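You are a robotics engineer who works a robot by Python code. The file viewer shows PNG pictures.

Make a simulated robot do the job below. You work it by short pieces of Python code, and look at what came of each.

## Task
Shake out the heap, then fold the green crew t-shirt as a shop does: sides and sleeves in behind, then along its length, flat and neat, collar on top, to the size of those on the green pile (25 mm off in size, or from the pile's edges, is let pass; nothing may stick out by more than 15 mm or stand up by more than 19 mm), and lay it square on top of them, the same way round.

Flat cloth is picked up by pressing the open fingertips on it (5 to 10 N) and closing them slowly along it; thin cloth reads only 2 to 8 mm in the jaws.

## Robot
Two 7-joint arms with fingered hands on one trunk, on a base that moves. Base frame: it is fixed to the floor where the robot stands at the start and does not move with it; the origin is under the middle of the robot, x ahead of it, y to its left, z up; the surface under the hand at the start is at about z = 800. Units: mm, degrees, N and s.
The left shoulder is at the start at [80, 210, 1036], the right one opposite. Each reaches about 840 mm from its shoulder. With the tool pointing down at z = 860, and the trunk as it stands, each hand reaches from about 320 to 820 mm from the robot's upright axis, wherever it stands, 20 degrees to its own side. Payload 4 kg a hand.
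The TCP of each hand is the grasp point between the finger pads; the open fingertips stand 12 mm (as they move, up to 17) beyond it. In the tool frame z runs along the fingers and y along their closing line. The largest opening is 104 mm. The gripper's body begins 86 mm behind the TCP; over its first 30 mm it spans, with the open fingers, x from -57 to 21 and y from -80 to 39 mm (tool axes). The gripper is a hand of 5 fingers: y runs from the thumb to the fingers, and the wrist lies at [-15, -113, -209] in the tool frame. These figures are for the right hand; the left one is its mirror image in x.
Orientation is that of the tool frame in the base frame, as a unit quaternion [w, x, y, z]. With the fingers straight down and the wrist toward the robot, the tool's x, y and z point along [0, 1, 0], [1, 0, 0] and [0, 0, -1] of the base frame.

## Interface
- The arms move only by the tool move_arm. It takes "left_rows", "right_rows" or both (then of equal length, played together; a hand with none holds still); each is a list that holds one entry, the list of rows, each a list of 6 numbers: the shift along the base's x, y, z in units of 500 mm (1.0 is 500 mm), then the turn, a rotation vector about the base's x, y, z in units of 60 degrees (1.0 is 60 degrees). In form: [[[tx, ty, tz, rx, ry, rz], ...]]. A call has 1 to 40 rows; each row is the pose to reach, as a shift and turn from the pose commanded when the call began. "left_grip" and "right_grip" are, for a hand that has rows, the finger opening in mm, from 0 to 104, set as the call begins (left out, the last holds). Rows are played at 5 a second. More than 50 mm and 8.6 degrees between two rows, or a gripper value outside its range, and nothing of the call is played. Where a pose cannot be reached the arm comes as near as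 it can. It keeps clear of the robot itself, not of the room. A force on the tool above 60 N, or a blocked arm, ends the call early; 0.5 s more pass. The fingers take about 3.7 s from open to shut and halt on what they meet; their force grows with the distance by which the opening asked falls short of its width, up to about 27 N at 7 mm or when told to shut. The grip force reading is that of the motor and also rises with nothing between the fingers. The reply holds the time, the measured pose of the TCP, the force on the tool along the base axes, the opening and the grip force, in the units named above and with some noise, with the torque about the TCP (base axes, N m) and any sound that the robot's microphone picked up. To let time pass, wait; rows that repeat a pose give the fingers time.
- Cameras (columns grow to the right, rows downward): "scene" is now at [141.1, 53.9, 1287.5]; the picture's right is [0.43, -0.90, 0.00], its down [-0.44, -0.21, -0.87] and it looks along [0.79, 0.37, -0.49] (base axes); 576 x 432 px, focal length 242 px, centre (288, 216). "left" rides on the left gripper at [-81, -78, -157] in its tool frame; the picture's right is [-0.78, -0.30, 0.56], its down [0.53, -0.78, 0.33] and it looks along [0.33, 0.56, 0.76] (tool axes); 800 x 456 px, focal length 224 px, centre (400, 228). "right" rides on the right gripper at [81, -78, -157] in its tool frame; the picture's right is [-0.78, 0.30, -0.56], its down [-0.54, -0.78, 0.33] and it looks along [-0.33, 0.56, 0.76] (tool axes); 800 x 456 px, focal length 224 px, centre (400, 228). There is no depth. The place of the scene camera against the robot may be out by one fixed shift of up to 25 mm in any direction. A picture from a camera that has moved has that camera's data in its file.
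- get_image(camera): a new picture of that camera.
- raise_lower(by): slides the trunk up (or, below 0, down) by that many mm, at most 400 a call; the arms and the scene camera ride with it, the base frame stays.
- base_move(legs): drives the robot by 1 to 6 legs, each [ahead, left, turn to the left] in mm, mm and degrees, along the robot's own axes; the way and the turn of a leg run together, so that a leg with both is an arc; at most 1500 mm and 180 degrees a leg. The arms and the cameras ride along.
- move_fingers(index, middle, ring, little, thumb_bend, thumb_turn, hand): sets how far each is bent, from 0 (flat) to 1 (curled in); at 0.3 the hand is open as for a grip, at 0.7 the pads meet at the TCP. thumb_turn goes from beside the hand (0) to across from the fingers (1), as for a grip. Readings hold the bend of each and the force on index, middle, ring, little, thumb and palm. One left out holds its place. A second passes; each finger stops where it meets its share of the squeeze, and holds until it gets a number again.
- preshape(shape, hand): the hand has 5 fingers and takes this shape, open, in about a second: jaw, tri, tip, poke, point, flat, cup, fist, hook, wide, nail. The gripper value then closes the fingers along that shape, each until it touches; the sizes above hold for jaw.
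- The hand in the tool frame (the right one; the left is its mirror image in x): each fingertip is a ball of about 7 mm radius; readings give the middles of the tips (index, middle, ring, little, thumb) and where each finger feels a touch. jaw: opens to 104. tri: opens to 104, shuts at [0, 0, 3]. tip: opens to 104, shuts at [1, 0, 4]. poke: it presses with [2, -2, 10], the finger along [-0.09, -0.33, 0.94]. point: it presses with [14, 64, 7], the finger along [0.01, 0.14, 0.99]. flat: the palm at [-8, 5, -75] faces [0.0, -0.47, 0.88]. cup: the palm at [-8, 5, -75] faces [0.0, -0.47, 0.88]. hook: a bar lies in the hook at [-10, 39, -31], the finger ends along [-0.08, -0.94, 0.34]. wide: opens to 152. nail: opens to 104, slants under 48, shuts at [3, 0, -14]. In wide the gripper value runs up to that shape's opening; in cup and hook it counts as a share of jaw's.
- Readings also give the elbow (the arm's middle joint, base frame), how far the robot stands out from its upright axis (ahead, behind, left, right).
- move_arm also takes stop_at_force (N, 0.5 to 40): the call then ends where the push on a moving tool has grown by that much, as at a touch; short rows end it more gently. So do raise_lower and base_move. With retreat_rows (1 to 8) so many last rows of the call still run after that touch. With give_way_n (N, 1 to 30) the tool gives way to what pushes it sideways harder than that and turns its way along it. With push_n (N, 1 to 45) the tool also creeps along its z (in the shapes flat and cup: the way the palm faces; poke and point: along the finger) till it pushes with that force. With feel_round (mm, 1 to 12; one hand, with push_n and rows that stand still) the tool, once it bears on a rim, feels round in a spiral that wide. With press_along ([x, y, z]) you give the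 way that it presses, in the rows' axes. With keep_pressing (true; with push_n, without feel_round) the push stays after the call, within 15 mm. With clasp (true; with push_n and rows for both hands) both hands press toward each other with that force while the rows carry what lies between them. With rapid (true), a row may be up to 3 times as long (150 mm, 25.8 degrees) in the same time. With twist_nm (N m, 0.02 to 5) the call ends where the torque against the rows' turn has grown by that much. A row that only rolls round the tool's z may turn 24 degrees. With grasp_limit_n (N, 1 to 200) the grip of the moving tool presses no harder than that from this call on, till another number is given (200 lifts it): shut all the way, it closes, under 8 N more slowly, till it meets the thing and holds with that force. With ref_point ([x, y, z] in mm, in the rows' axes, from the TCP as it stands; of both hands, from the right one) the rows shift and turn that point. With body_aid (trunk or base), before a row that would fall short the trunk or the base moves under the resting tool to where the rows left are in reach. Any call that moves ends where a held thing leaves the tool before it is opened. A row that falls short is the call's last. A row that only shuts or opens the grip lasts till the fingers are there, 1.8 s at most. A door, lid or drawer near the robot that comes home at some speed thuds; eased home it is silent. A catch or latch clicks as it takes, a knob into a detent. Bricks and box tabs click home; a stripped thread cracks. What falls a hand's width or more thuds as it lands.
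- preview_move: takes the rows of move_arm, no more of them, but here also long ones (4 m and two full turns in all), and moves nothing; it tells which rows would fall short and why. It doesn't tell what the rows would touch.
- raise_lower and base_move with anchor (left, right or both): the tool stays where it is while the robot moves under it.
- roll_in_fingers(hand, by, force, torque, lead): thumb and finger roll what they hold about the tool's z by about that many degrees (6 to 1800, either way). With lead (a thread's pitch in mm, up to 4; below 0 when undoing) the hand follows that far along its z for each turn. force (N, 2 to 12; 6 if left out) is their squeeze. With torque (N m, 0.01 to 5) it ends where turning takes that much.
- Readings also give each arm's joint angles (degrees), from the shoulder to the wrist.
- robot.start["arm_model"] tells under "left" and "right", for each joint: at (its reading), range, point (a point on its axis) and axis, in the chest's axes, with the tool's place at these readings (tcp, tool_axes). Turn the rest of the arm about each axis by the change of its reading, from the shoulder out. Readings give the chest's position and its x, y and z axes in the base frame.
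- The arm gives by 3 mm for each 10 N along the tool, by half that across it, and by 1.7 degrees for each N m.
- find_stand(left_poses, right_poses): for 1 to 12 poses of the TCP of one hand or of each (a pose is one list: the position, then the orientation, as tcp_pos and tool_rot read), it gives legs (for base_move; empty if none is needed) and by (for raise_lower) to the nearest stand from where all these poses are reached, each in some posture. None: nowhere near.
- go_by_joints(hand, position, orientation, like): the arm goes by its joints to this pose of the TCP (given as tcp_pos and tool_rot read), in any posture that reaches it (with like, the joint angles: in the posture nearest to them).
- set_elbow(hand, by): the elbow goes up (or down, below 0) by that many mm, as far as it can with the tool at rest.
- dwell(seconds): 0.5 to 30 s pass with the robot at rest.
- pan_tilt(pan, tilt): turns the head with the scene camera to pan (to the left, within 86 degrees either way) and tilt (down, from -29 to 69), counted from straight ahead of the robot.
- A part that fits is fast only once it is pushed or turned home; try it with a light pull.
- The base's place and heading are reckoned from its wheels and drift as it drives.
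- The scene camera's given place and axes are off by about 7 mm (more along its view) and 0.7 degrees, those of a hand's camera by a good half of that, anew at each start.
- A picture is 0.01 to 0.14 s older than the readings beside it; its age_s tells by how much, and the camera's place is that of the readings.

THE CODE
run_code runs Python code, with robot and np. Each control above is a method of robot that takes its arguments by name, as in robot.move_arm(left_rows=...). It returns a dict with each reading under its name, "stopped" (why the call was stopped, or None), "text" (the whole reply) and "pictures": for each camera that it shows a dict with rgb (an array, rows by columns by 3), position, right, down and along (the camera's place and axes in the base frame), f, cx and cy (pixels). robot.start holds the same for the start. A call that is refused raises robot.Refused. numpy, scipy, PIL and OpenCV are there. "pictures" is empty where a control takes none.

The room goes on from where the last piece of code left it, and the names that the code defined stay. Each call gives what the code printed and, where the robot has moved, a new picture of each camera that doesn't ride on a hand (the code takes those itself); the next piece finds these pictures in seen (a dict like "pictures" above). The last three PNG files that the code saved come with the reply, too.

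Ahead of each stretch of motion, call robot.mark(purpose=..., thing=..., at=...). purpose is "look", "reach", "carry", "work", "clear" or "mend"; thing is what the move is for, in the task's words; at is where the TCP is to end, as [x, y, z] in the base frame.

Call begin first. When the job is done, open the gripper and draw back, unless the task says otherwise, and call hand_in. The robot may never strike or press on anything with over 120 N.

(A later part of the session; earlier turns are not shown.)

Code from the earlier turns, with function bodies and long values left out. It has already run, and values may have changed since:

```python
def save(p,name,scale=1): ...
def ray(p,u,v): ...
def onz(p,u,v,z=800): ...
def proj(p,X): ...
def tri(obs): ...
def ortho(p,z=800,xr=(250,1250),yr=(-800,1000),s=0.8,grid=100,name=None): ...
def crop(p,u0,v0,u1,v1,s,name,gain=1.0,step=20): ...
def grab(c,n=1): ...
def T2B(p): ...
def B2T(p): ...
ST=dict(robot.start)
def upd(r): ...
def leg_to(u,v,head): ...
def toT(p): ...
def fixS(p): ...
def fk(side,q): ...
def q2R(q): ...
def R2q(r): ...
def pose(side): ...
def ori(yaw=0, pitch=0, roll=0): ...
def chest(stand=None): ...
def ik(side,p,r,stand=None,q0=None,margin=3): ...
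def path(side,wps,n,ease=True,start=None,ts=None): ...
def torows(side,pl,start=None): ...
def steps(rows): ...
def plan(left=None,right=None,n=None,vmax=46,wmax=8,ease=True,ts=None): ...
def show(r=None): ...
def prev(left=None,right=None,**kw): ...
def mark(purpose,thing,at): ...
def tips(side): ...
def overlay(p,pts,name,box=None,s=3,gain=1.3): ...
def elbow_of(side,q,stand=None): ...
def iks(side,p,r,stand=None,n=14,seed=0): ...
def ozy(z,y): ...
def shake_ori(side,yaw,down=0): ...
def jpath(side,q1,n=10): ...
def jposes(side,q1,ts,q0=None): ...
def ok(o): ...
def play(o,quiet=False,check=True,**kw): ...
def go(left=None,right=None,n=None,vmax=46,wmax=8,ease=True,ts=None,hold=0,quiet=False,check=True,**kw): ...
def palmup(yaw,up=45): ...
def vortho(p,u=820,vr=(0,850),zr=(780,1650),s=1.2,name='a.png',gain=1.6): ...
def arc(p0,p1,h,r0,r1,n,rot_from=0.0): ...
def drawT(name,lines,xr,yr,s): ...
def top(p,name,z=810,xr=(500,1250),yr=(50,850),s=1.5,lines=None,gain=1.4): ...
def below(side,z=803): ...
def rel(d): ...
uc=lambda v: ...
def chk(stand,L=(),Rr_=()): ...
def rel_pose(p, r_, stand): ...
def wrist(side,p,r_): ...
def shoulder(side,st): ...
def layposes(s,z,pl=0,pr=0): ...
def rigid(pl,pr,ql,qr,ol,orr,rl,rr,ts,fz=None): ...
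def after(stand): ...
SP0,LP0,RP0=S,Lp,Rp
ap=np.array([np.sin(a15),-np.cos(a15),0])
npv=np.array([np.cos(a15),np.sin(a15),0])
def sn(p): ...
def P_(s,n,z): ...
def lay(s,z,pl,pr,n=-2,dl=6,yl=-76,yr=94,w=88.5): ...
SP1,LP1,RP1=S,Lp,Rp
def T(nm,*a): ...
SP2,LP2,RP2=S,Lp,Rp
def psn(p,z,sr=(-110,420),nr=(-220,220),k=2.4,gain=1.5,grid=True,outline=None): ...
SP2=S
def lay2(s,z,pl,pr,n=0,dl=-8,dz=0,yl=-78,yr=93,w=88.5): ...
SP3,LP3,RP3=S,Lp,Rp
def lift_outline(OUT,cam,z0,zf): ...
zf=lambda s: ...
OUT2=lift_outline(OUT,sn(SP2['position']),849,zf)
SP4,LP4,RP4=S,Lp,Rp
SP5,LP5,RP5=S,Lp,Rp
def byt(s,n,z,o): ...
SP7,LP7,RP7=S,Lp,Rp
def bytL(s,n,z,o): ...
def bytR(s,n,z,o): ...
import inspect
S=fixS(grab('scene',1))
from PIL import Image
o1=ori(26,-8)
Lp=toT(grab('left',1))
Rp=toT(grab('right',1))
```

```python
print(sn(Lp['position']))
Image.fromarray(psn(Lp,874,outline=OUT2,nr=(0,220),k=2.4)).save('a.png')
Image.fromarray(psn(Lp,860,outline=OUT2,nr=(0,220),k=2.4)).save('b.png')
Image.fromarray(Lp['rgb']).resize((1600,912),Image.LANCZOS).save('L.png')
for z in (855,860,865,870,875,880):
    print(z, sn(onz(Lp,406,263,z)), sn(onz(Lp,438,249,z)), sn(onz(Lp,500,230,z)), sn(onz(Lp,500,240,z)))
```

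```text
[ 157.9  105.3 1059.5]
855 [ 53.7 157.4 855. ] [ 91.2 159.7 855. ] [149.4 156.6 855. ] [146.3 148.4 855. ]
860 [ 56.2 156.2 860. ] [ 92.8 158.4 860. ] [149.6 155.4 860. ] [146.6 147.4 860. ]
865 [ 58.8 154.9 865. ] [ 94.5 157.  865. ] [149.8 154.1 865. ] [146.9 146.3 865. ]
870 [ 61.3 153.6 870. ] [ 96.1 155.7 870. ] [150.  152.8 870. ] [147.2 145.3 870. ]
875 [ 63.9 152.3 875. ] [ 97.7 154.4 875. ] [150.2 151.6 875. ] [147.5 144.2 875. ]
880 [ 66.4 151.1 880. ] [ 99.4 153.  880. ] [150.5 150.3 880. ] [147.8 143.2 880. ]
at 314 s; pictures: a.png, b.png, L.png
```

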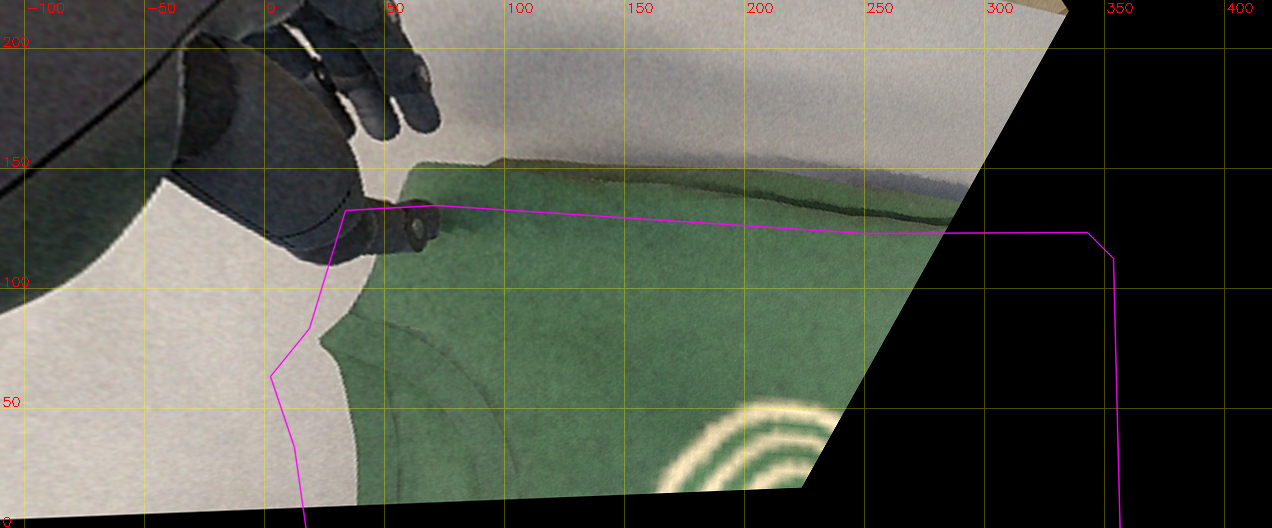

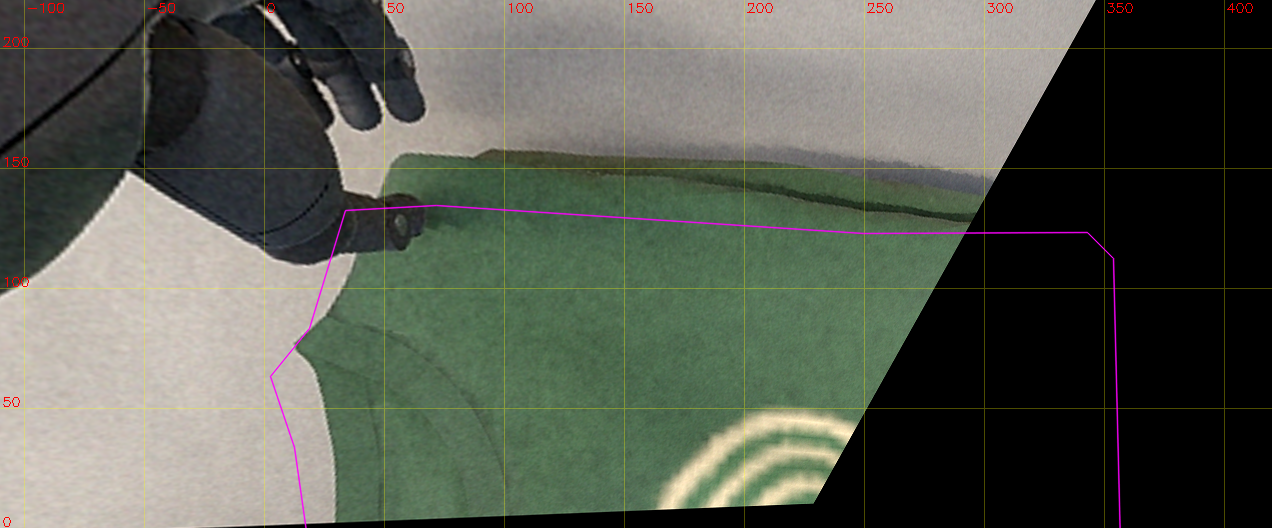

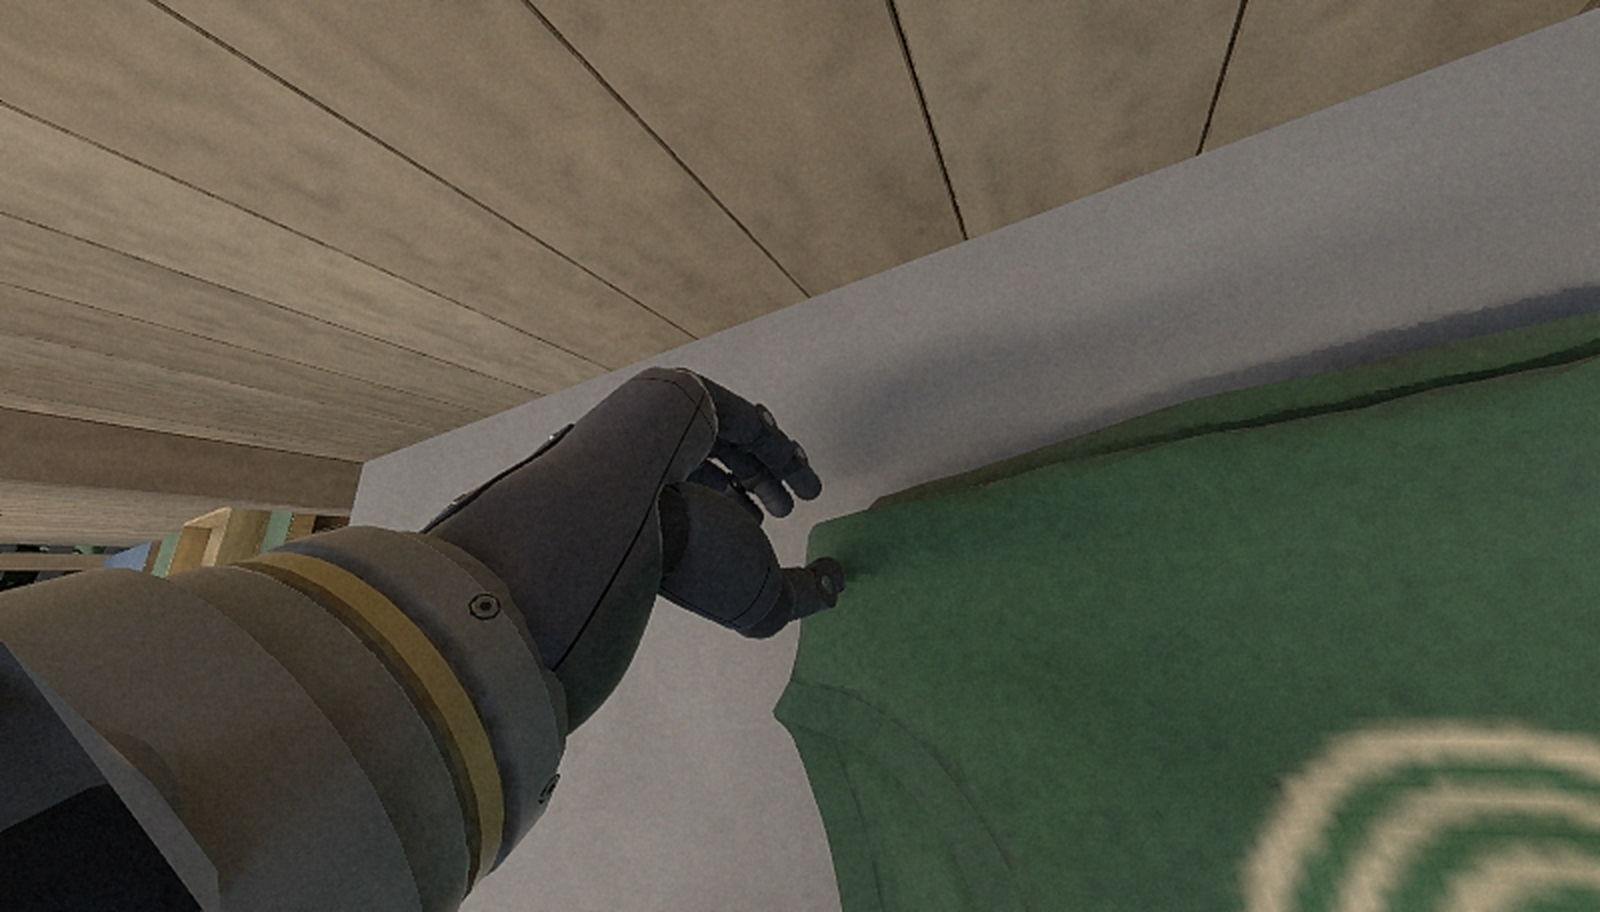

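```python
import time
for k,v in list(globals().items()):
    if isinstance(v,dict) and 'rgb' in v:
        print(k,v['rgb'].shape[:2],sn(v['position']),np.round(v['along'],2))
def prj(p,P):
    d=np.array(P)-p['position'];w=d@p['along'];return np.array([p['cx']+p['f']*(d@p['right'])/w,p['cy']+p['f']*(d@p['down'])/w])
for t in tips('left'): print(sn(t),prj(Lp,t).round(1),prj(Rp,t).round(1))
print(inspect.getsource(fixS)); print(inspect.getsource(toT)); print(OUT2)
```

```text
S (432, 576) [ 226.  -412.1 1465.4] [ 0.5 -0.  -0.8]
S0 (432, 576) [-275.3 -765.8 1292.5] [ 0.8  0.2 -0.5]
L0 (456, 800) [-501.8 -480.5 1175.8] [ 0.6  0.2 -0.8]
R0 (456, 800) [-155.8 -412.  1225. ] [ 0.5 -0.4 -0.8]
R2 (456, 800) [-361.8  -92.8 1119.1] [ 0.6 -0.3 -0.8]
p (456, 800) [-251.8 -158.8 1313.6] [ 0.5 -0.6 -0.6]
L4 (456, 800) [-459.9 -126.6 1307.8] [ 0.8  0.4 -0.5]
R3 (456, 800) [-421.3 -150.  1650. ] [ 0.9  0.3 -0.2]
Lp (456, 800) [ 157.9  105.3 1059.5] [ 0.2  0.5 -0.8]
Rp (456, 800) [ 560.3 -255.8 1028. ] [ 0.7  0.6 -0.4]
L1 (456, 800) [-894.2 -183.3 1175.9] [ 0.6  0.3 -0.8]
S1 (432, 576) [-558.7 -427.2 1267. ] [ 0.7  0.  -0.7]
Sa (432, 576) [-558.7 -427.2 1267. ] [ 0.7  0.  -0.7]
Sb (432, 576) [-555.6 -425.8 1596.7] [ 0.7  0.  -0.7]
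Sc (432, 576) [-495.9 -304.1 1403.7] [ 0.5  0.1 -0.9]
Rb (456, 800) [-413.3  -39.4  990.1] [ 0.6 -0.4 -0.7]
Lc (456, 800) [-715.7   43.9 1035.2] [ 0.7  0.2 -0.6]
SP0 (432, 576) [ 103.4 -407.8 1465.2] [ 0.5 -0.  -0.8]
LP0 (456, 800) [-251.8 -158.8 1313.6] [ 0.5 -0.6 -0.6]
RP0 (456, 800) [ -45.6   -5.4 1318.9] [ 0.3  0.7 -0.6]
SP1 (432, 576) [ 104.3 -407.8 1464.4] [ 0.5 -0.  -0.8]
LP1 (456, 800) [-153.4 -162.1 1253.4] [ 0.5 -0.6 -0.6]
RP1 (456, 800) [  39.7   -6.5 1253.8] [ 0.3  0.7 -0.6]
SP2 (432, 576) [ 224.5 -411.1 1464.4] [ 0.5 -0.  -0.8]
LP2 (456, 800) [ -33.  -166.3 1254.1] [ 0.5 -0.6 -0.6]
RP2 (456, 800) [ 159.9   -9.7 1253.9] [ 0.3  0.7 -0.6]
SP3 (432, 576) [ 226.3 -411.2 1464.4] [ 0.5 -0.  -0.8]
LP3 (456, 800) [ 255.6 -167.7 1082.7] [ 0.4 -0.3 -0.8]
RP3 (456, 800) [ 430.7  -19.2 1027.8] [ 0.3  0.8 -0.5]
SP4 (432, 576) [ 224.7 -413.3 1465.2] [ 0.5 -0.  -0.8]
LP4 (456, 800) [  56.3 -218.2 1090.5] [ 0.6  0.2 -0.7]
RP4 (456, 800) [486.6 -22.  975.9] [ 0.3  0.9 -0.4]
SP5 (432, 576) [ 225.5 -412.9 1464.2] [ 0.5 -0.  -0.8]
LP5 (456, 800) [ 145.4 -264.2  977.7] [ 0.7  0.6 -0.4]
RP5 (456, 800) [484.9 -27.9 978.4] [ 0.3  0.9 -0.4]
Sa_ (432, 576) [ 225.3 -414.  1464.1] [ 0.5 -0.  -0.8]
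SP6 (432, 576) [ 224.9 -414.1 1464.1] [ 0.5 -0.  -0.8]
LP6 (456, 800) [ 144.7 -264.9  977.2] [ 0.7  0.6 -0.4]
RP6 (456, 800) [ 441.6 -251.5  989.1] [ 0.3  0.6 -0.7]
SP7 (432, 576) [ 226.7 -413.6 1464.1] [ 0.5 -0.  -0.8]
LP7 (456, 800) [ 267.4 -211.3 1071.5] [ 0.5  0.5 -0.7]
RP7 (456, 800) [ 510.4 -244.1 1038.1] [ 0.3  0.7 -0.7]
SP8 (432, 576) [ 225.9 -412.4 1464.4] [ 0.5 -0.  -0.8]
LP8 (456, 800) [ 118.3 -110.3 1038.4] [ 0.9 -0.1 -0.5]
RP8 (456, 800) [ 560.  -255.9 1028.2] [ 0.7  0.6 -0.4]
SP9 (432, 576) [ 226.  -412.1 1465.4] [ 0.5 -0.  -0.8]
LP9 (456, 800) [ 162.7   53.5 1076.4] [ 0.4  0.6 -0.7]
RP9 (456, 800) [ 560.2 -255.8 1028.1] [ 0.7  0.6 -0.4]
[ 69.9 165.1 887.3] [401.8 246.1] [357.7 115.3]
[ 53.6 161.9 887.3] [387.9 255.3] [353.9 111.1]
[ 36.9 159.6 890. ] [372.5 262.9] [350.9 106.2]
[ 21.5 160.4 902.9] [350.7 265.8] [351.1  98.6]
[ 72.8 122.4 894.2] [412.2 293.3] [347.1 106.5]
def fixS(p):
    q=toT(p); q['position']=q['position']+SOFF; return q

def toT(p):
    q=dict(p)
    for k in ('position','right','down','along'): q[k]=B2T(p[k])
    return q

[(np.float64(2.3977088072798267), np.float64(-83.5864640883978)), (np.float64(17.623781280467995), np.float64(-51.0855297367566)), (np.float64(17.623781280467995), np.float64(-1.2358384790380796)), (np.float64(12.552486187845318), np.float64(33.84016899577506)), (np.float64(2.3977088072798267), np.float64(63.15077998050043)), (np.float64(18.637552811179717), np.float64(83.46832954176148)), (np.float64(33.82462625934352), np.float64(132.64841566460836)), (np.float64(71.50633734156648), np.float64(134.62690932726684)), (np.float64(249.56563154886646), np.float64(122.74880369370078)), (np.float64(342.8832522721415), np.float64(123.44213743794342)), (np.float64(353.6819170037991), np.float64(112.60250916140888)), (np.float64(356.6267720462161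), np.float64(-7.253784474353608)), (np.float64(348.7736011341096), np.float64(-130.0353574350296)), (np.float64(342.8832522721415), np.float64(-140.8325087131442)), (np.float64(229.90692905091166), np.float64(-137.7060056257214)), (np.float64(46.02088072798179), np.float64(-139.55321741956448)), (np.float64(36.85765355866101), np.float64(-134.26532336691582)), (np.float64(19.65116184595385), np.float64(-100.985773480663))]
at 314 s; pictures: none, as the robot has not moved
```

```python
def two(ps,z,name,**kw):
    ims=[psn(p,z,outline=OUT2,k=1.5,**kw) for p in ps]
    rows=[np.hstack(ims[i:i+2]) for i in range(0,len(ims),2)]
    Image.fromarray(np.vstack(rows)).save(name)
two([SP0,SP1,LP0,RP0],858.5,'a.png')
two([SP2,LP1,RP1,RP2],858.5,'b.png')
two([SP3,SP4,SP5,SP7],874,'c.png')
```

```text
at 314 s; pictures: a.png, b.png, c.png
```

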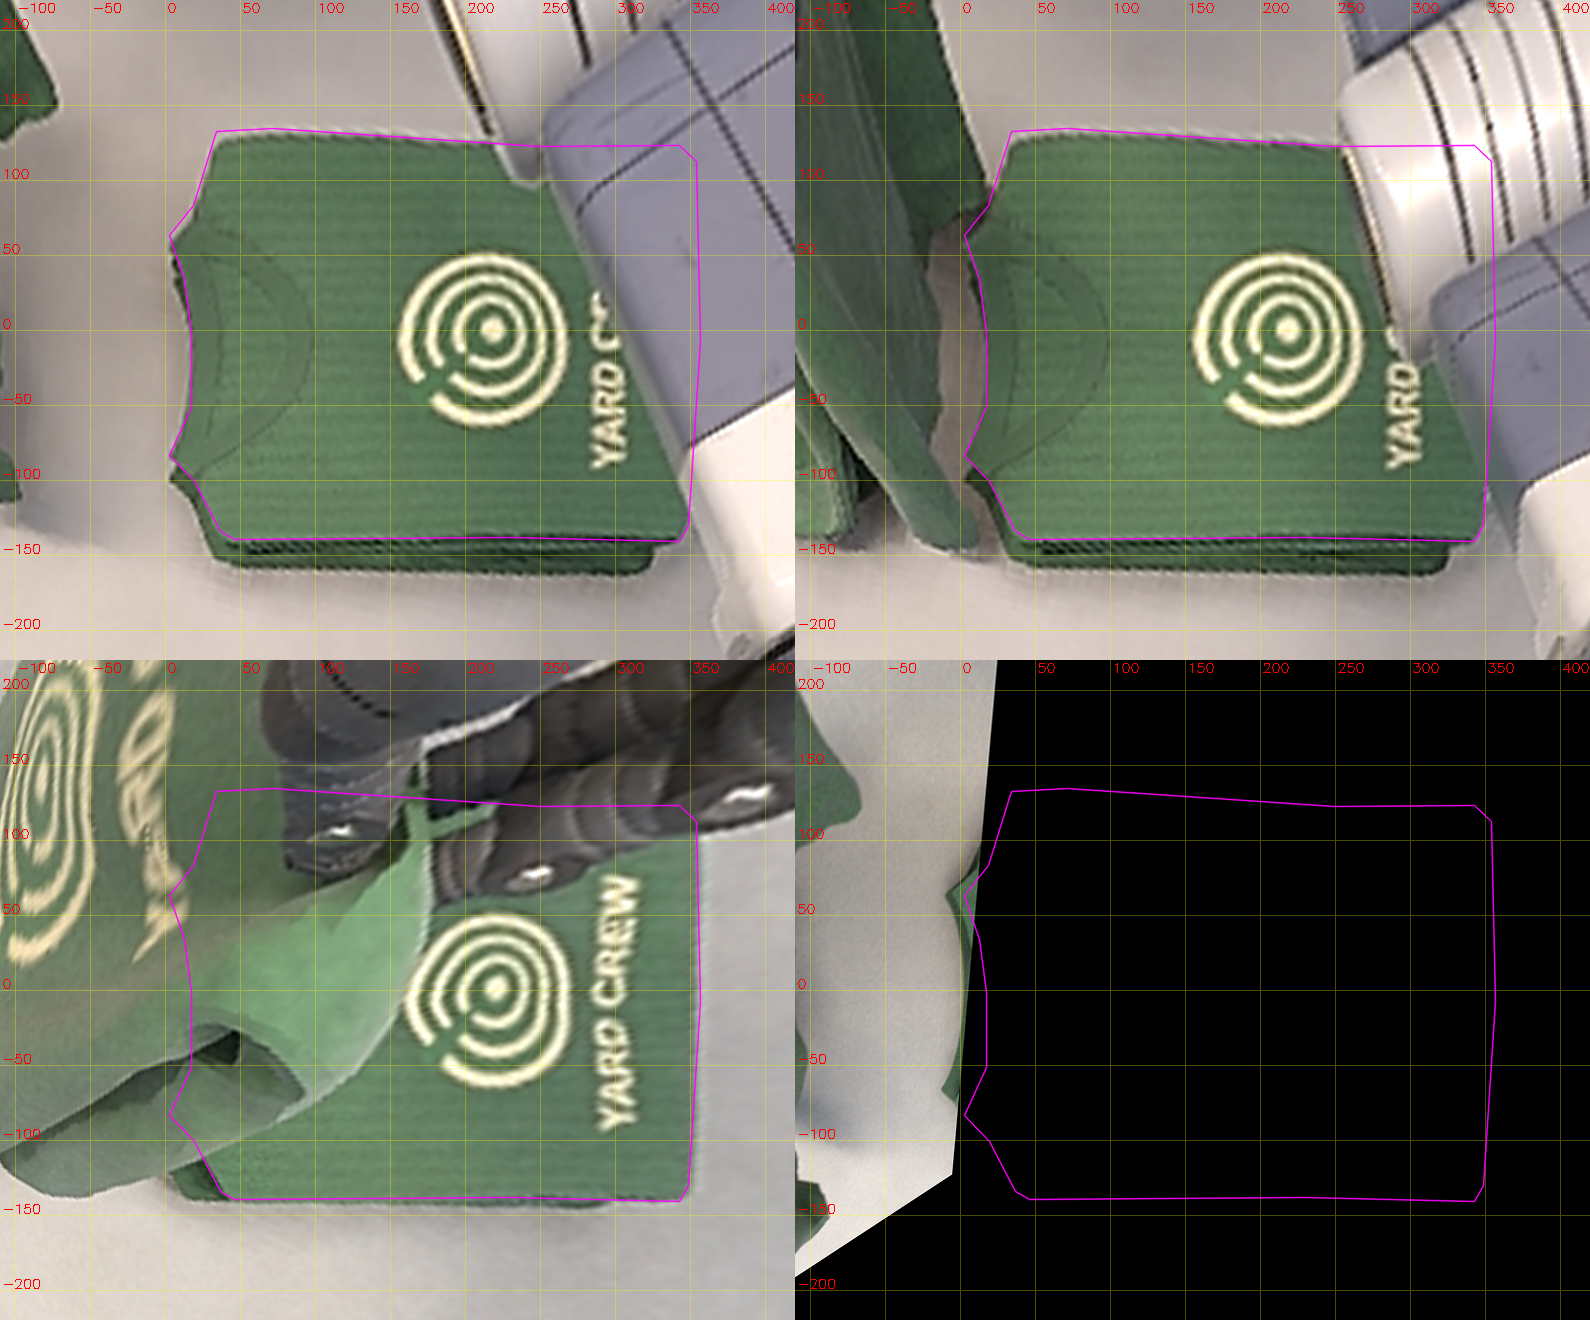

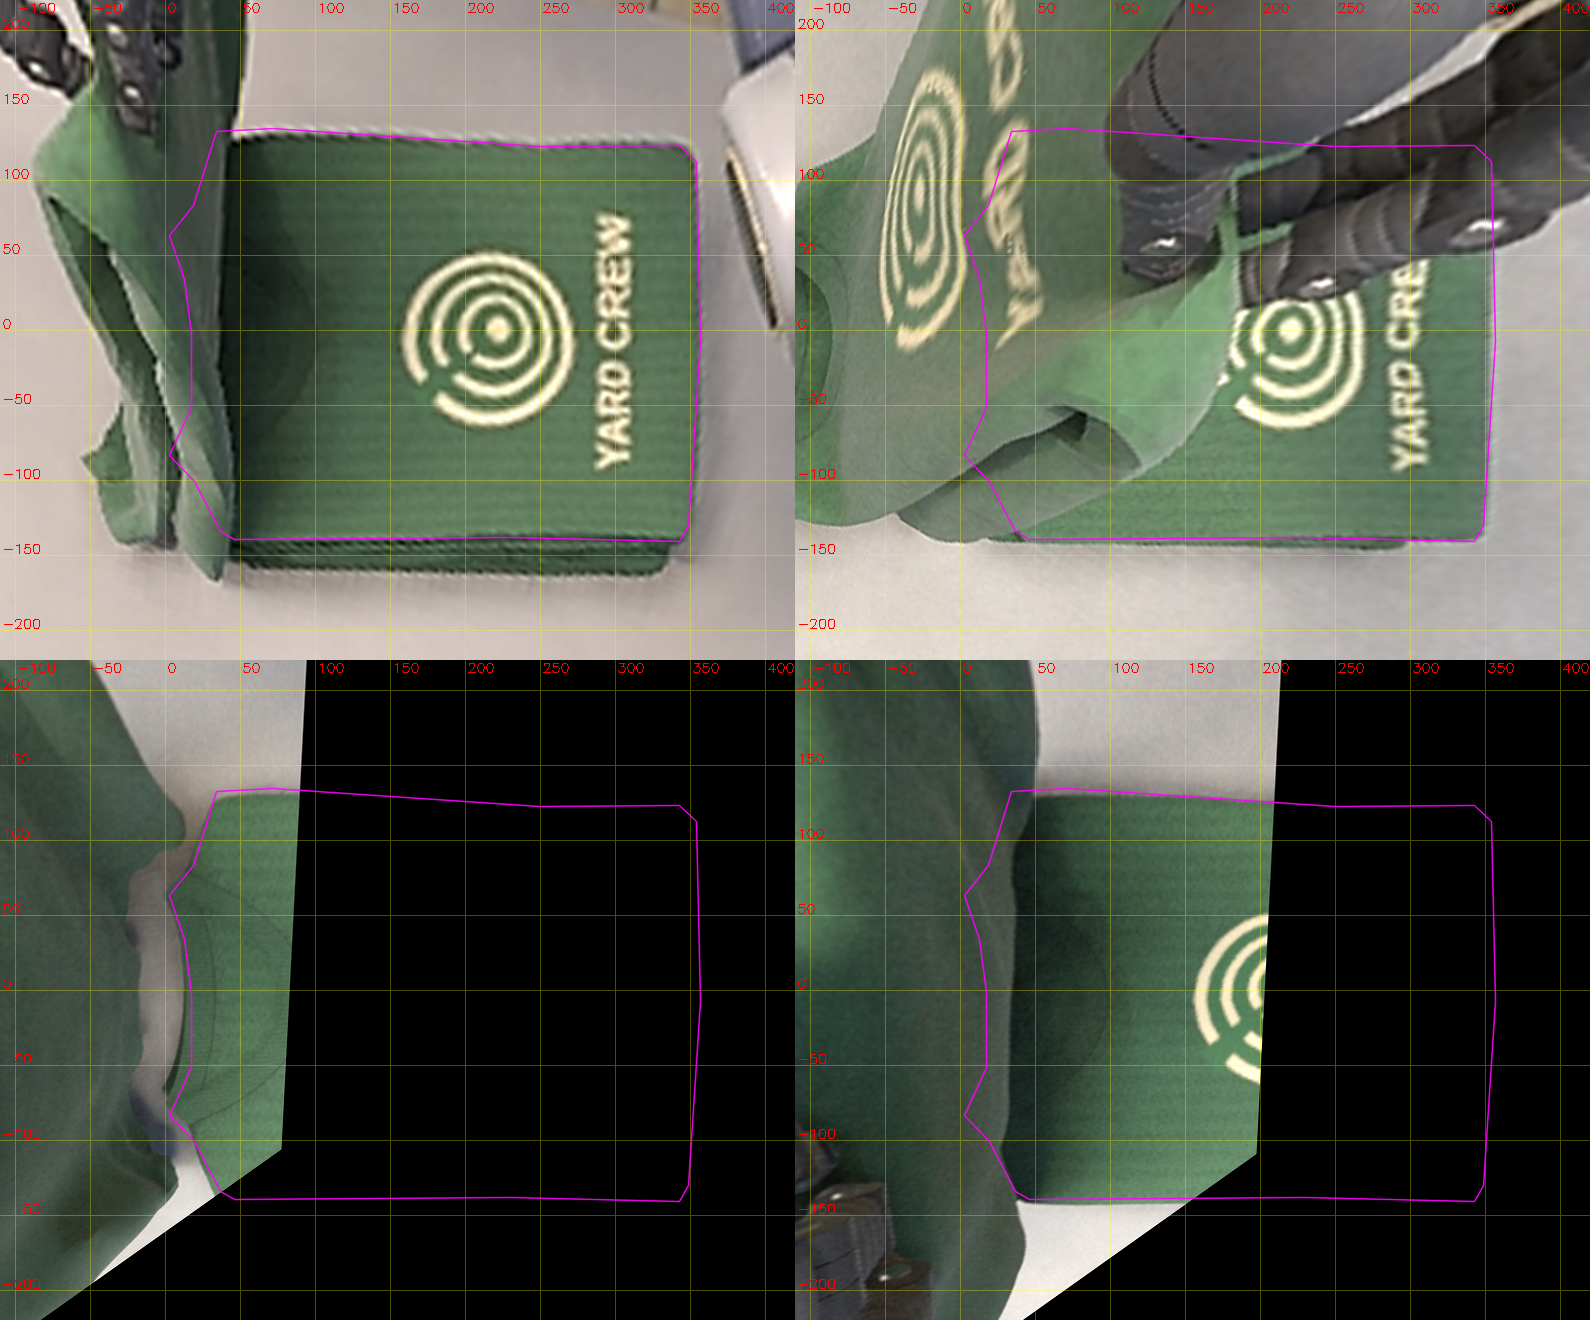

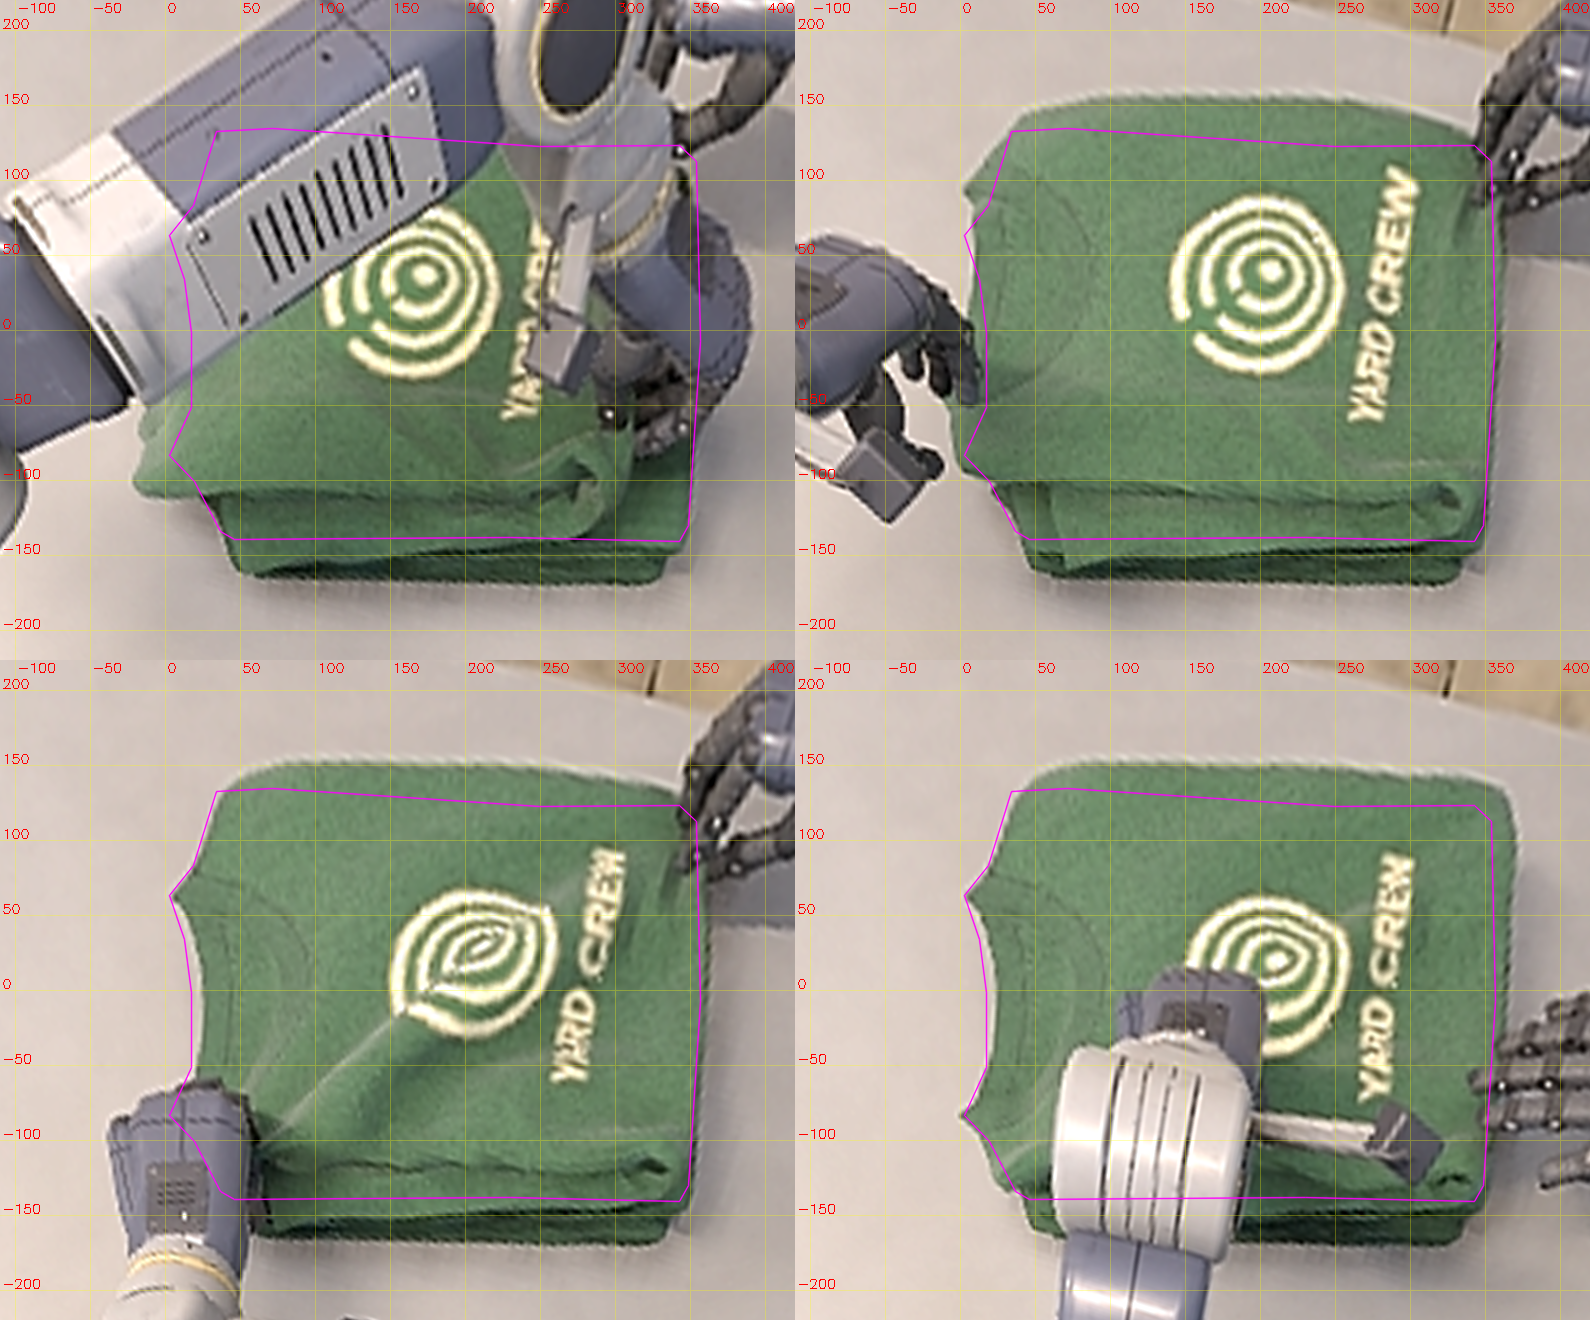

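```python
LPA=Lp; SPA=S
o1=ori(20,-9)
mark('mend','far edge of the green t-shirt, to draw it in',P_(134,63,890))
r=go(left=[(P_(90,120,912),o1),(P_(128,70,912),o1),(P_(134,63,902),o1)],n=9,left_grip=70)
print(np.array([sn(t) for t in tips('left')]))
Lp=toT(grab('left',1)); LPB=Lp
Image.fromarray(psn(Lp,868,outline=OUT2,nr=(-60,220),k=2.4)).save('a.png')
```

```text
t 317.0 stopped None
left [1074.7 -153.2  902.1] z [-0.15, -0.06, -0.99] y [0.93, 0.34, -0.16] F [0.5 1.4 0.7] open 67.5 grip 0.1 ff [0.0, 0.0, 0.1, 0.0, 0.0, 0.0] q [-0.0, 70.0, -82.0, 51.0, 47.0, -65.0, 52.0]
right [1016.9 -567.9  919.8] z [0.22, 0.38, -0.9] y [0.45, 0.78, 0.43] F [-0.9  1.3  1.5] open 0.0 grip 0.0 ff [0.0, 0.1, 0.0, 0.1, 0.0, 0.0] q [63.0, 14.0, 1.0, 91.0, 65.0, -104.0, -81.0]
chest [ 506.6 -377.1 1260.5]
["left joints allow a turn about the tool's z of: [70.0, -50.0]"]
[[136.4 104.5 891.2]
 [119.5 103.2 891.6]
 [102.6 101.7 894.8]
 [ 86.6 104.3 907.7]
 [138.2  20.6 906.3]]
at 317 s; pictures: scene, a.png
```

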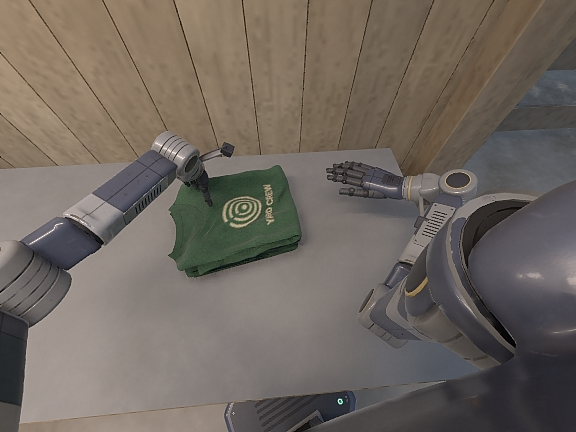

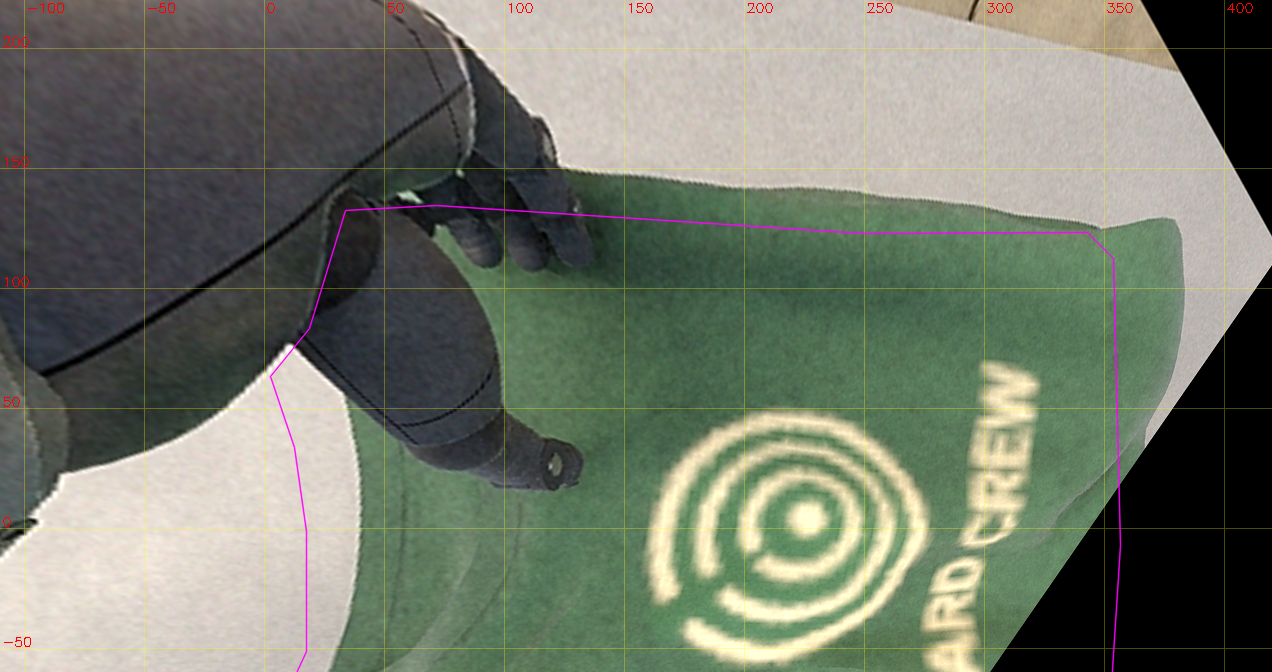

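```python
mark('mend','far edge of the green t-shirt, drawn in',P_(132,47,884))
r=go(left=[(P_(134,63,887),o1)],n=3,quiet=True)
print(ST['left_wrist_force'],ST['left_finger forces'])
p0,r0=pose('left')
rows=[(p0,r0)]*4+[(p0+(ap*-2+npv*-16)*k/5,r0) for k in range(1,6)]
r=play({'left_rows':[torows('left',rows)]},push_n=8,press_along=[0,0,-1])
print(np.array([sn(t) for t in tips('left')]))
Lp=toT(grab('left',1)); Rp=toT(grab('right',1)); S=fixS(grab('scene',1))
Image.fromarray(np.vstack([psn(LPB,868,outline=OUT2,nr=(-60,180),k=2.4),psn(Lp,868,outline=OUT2,nr=(-60,180),k=2.4)])).save('a.png')
crop(Rp,170,10,430,240,5,'c.png',1.5)
Image.fromarray(psn(S,874,outline=OUT2)).save('b.png')
```

```text
[2.1, 1.5, 0.8] [0.1, 0.0, 0.0, 0.0, 0.0, 0.0]
t 320.2 stopped None
left [1062.  -154.8  881.6] z [-0.13, -0.05, -0.99] y [0.93, 0.34, -0.14] F [3.6 2.3 4.5] open 68.2 grip 0.0 ff [0.0, 0.0, 0.0, 0.0, 0.0, 0.0] q [1.0, 67.0, -83.0, 55.0, 43.0, -64.0, 55.0]
right [1016.7 -568.1  919.8] z [0.22, 0.38, -0.9] y [0.45, 0.78, 0.43] F [-0.9  1.3  1.4] open 0.0 grip 0.1 ff [0.0, 0.0, 0.0, 0.0, 0.1, 0.0] q [63.0, 14.0, 1.0, 91.0, 65.0, -104.0, -81.0]
chest [ 506.2 -377.3 1260.5]
["left joints allow a turn about the tool's z of: [80.0, -60.0]"]
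[[134.7  91.9 871.4]
 [117.7  90.6 871.8]
 [100.9  90.1 875.3]
 [ 85.   91.6 888.3]
 [136.3   7.7 885. ]]
at 321 s; pictures: scene, a.png, c.png, b.png
```

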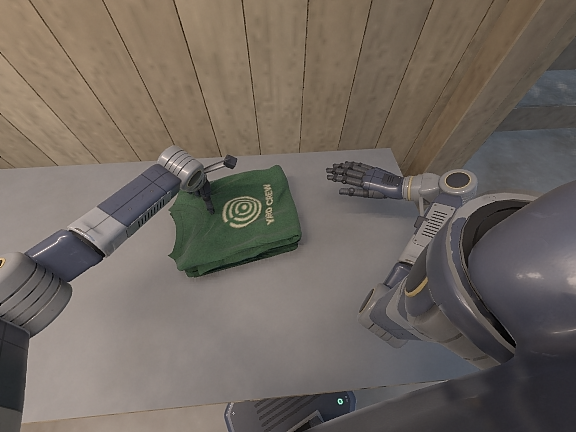

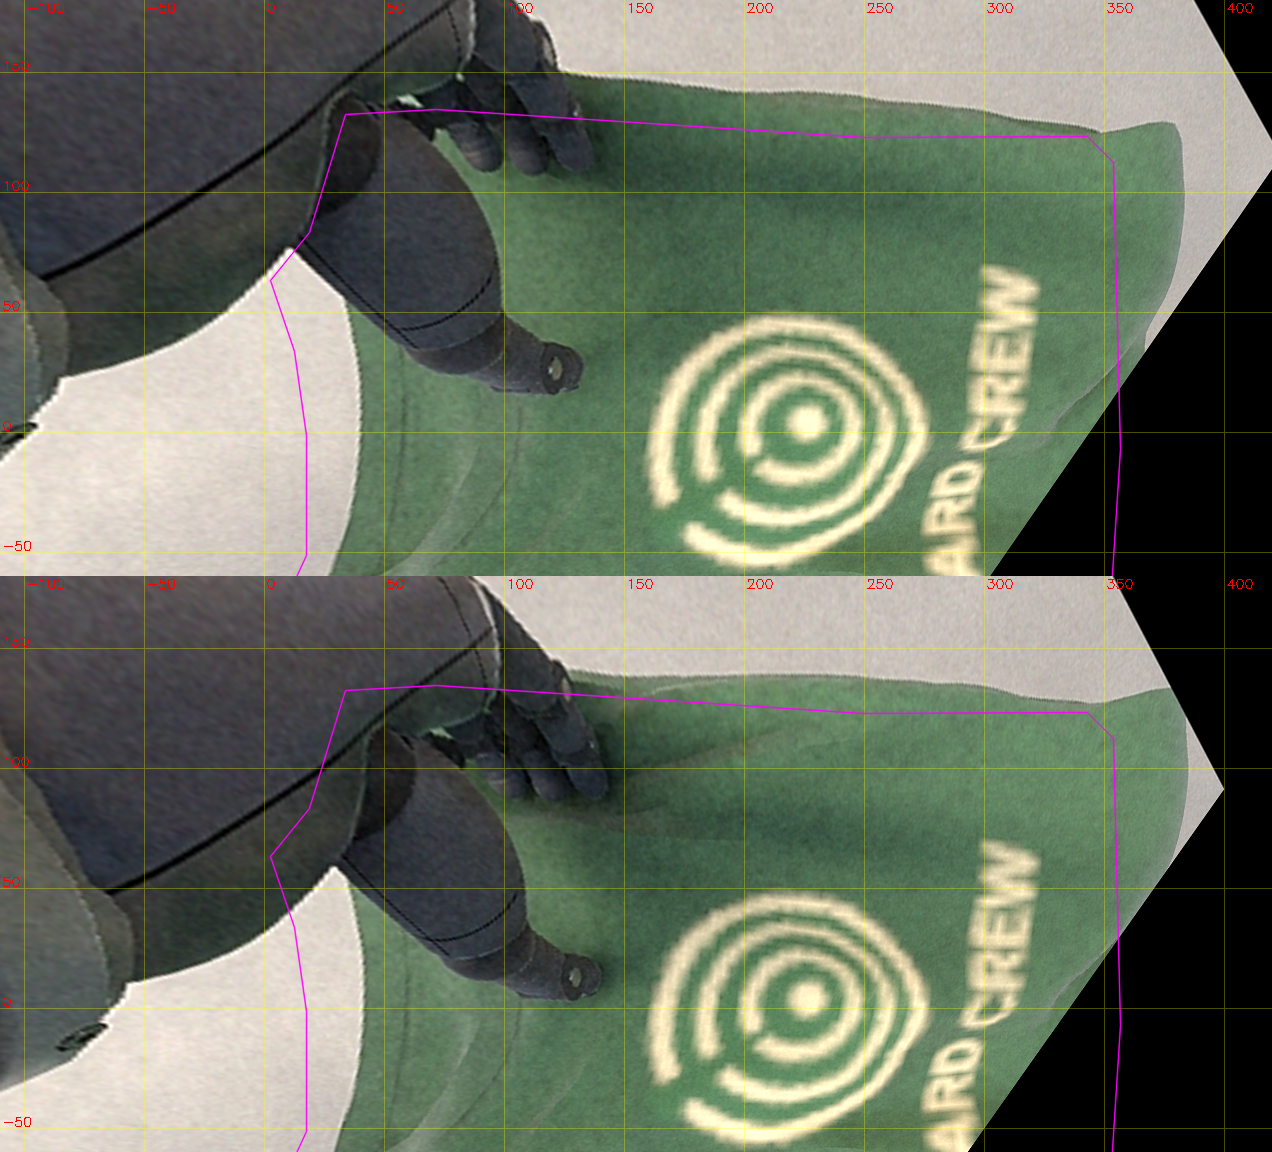

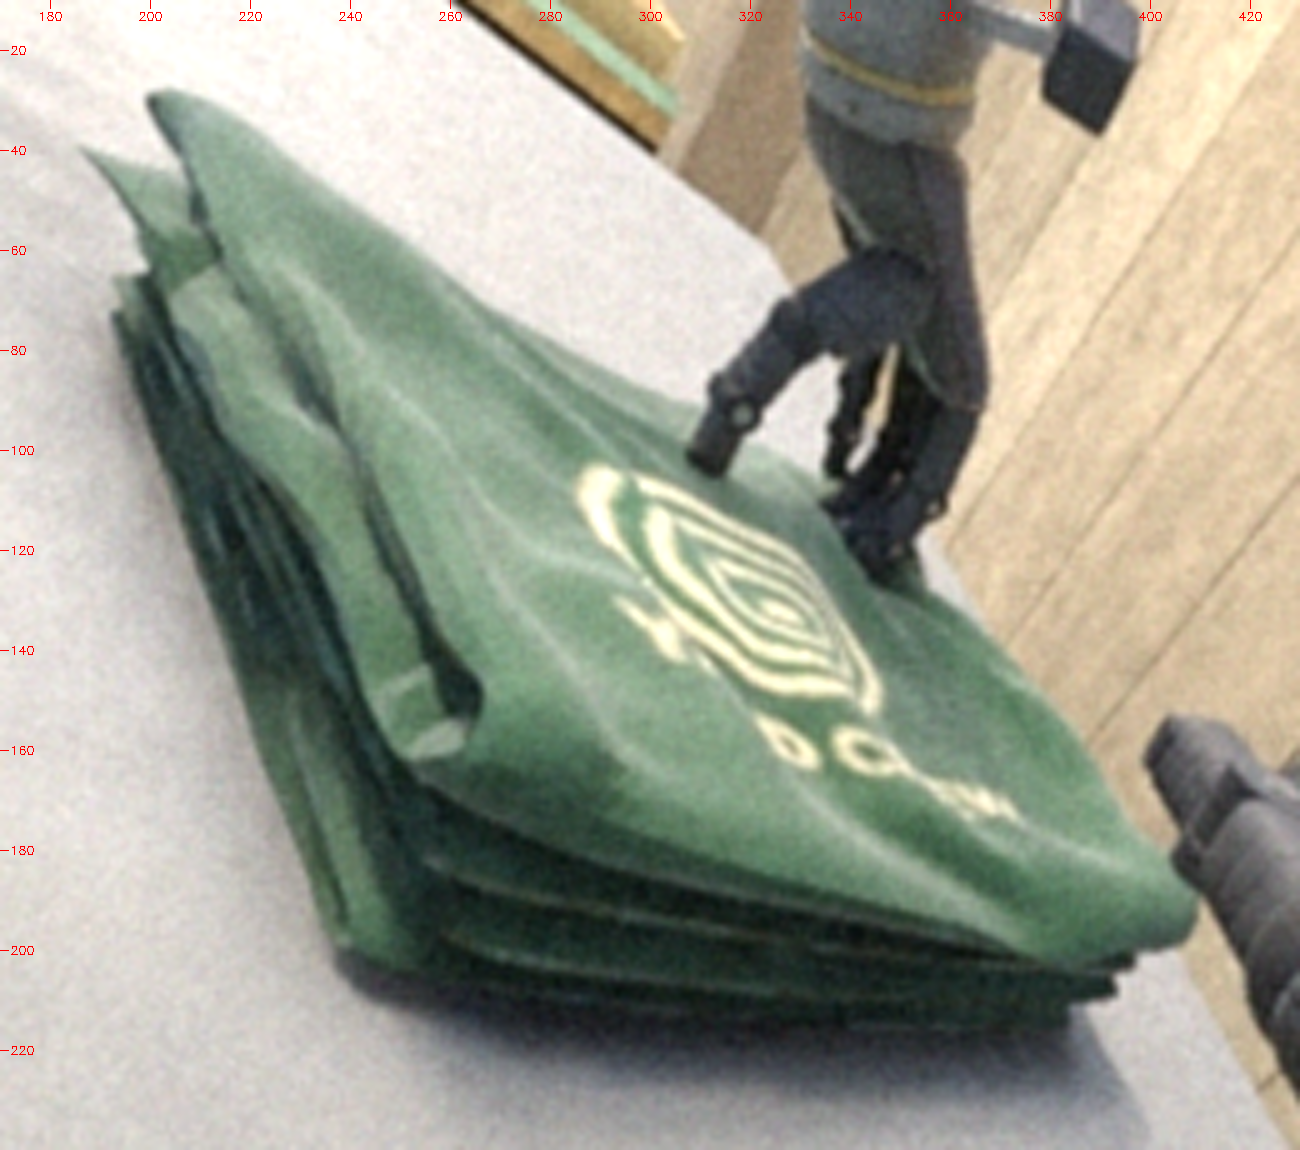

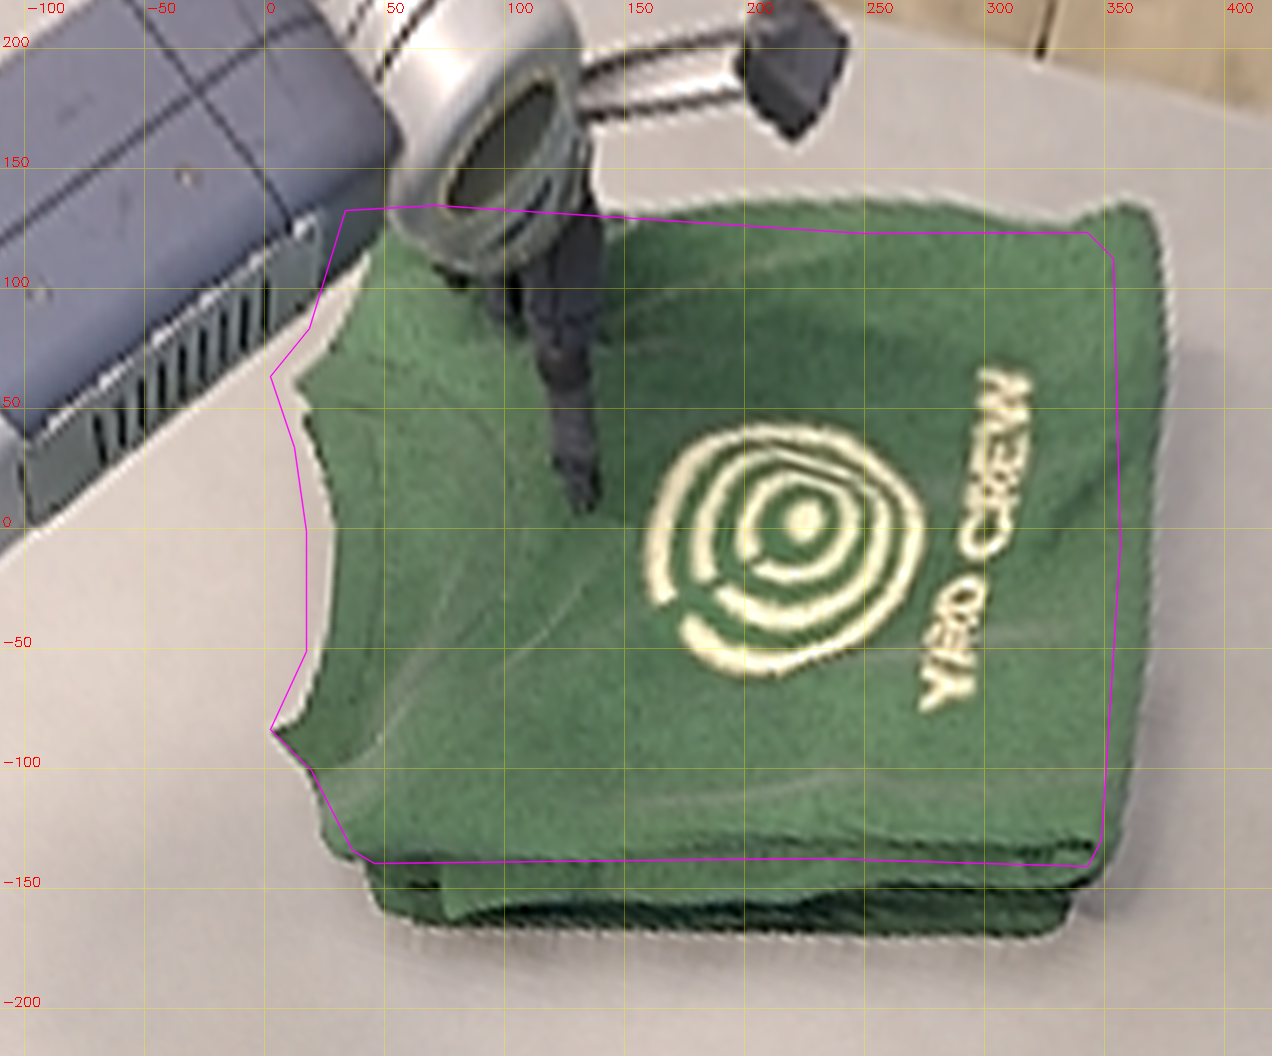

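```python
o1=ori(26,-8)
mark('reach','far shoulder corner of the green t-shirt',P_(68,144,900))
r=go(left=[(P_(132,52,906),ori(20,-9)),(P_(90,120,912),o1),(P_(68,144,900),o1)],n=10,left_grip=34)
Lp=toT(grab('left',1)); Rp=toT(grab('right',1)); S=fixS(grab('scene',1)); LPC=Lp
Image.fromarray(np.vstack([psn(LPA,858,outline=OUT2,nr=(0,200),k=2.6),psn(Lp,858,outline=OUT2,nr=(0,200),k=2.6)])).save('a.png')
crop(Rp,170,10,430,240,5,'c.png',1.5)
Image.fromarray(psn(S,874,outline=OUT2)).save('b.png')
```

```text
t 324.5 stopped None
left [1132.6  -69.4  895.4] z [-0.14, -0.06, -0.99] y [0.89, 0.43, -0.15] F [ 1.3  0.4 -0.3] open 35.4 grip 0.1 ff [0.0, 0.0, 0.0, 0.0, 0.0, 0.0] q [-10.0, 73.0, -74.0, 19.0, 54.0, -55.0, 35.0]
right [1016.9 -568.   919.8] z [0.22, 0.38, -0.9] y [0.45, 0.78, 0.43] F [-1.   1.3  1.5] open 0.0 grip 0.1 ff [0.0, 0.1, 0.0, 0.1, 0.0, 0.0] q [63.0, 14.0, 1.0, 91.0, 65.0, -104.0, -81.0]
chest [ 506.8 -377.  1261. ]
["left joints allow a turn about the tool's z of: [30.0, -10.0]"]
at 325 s; pictures: scene, a.png, c.png, b.png
```

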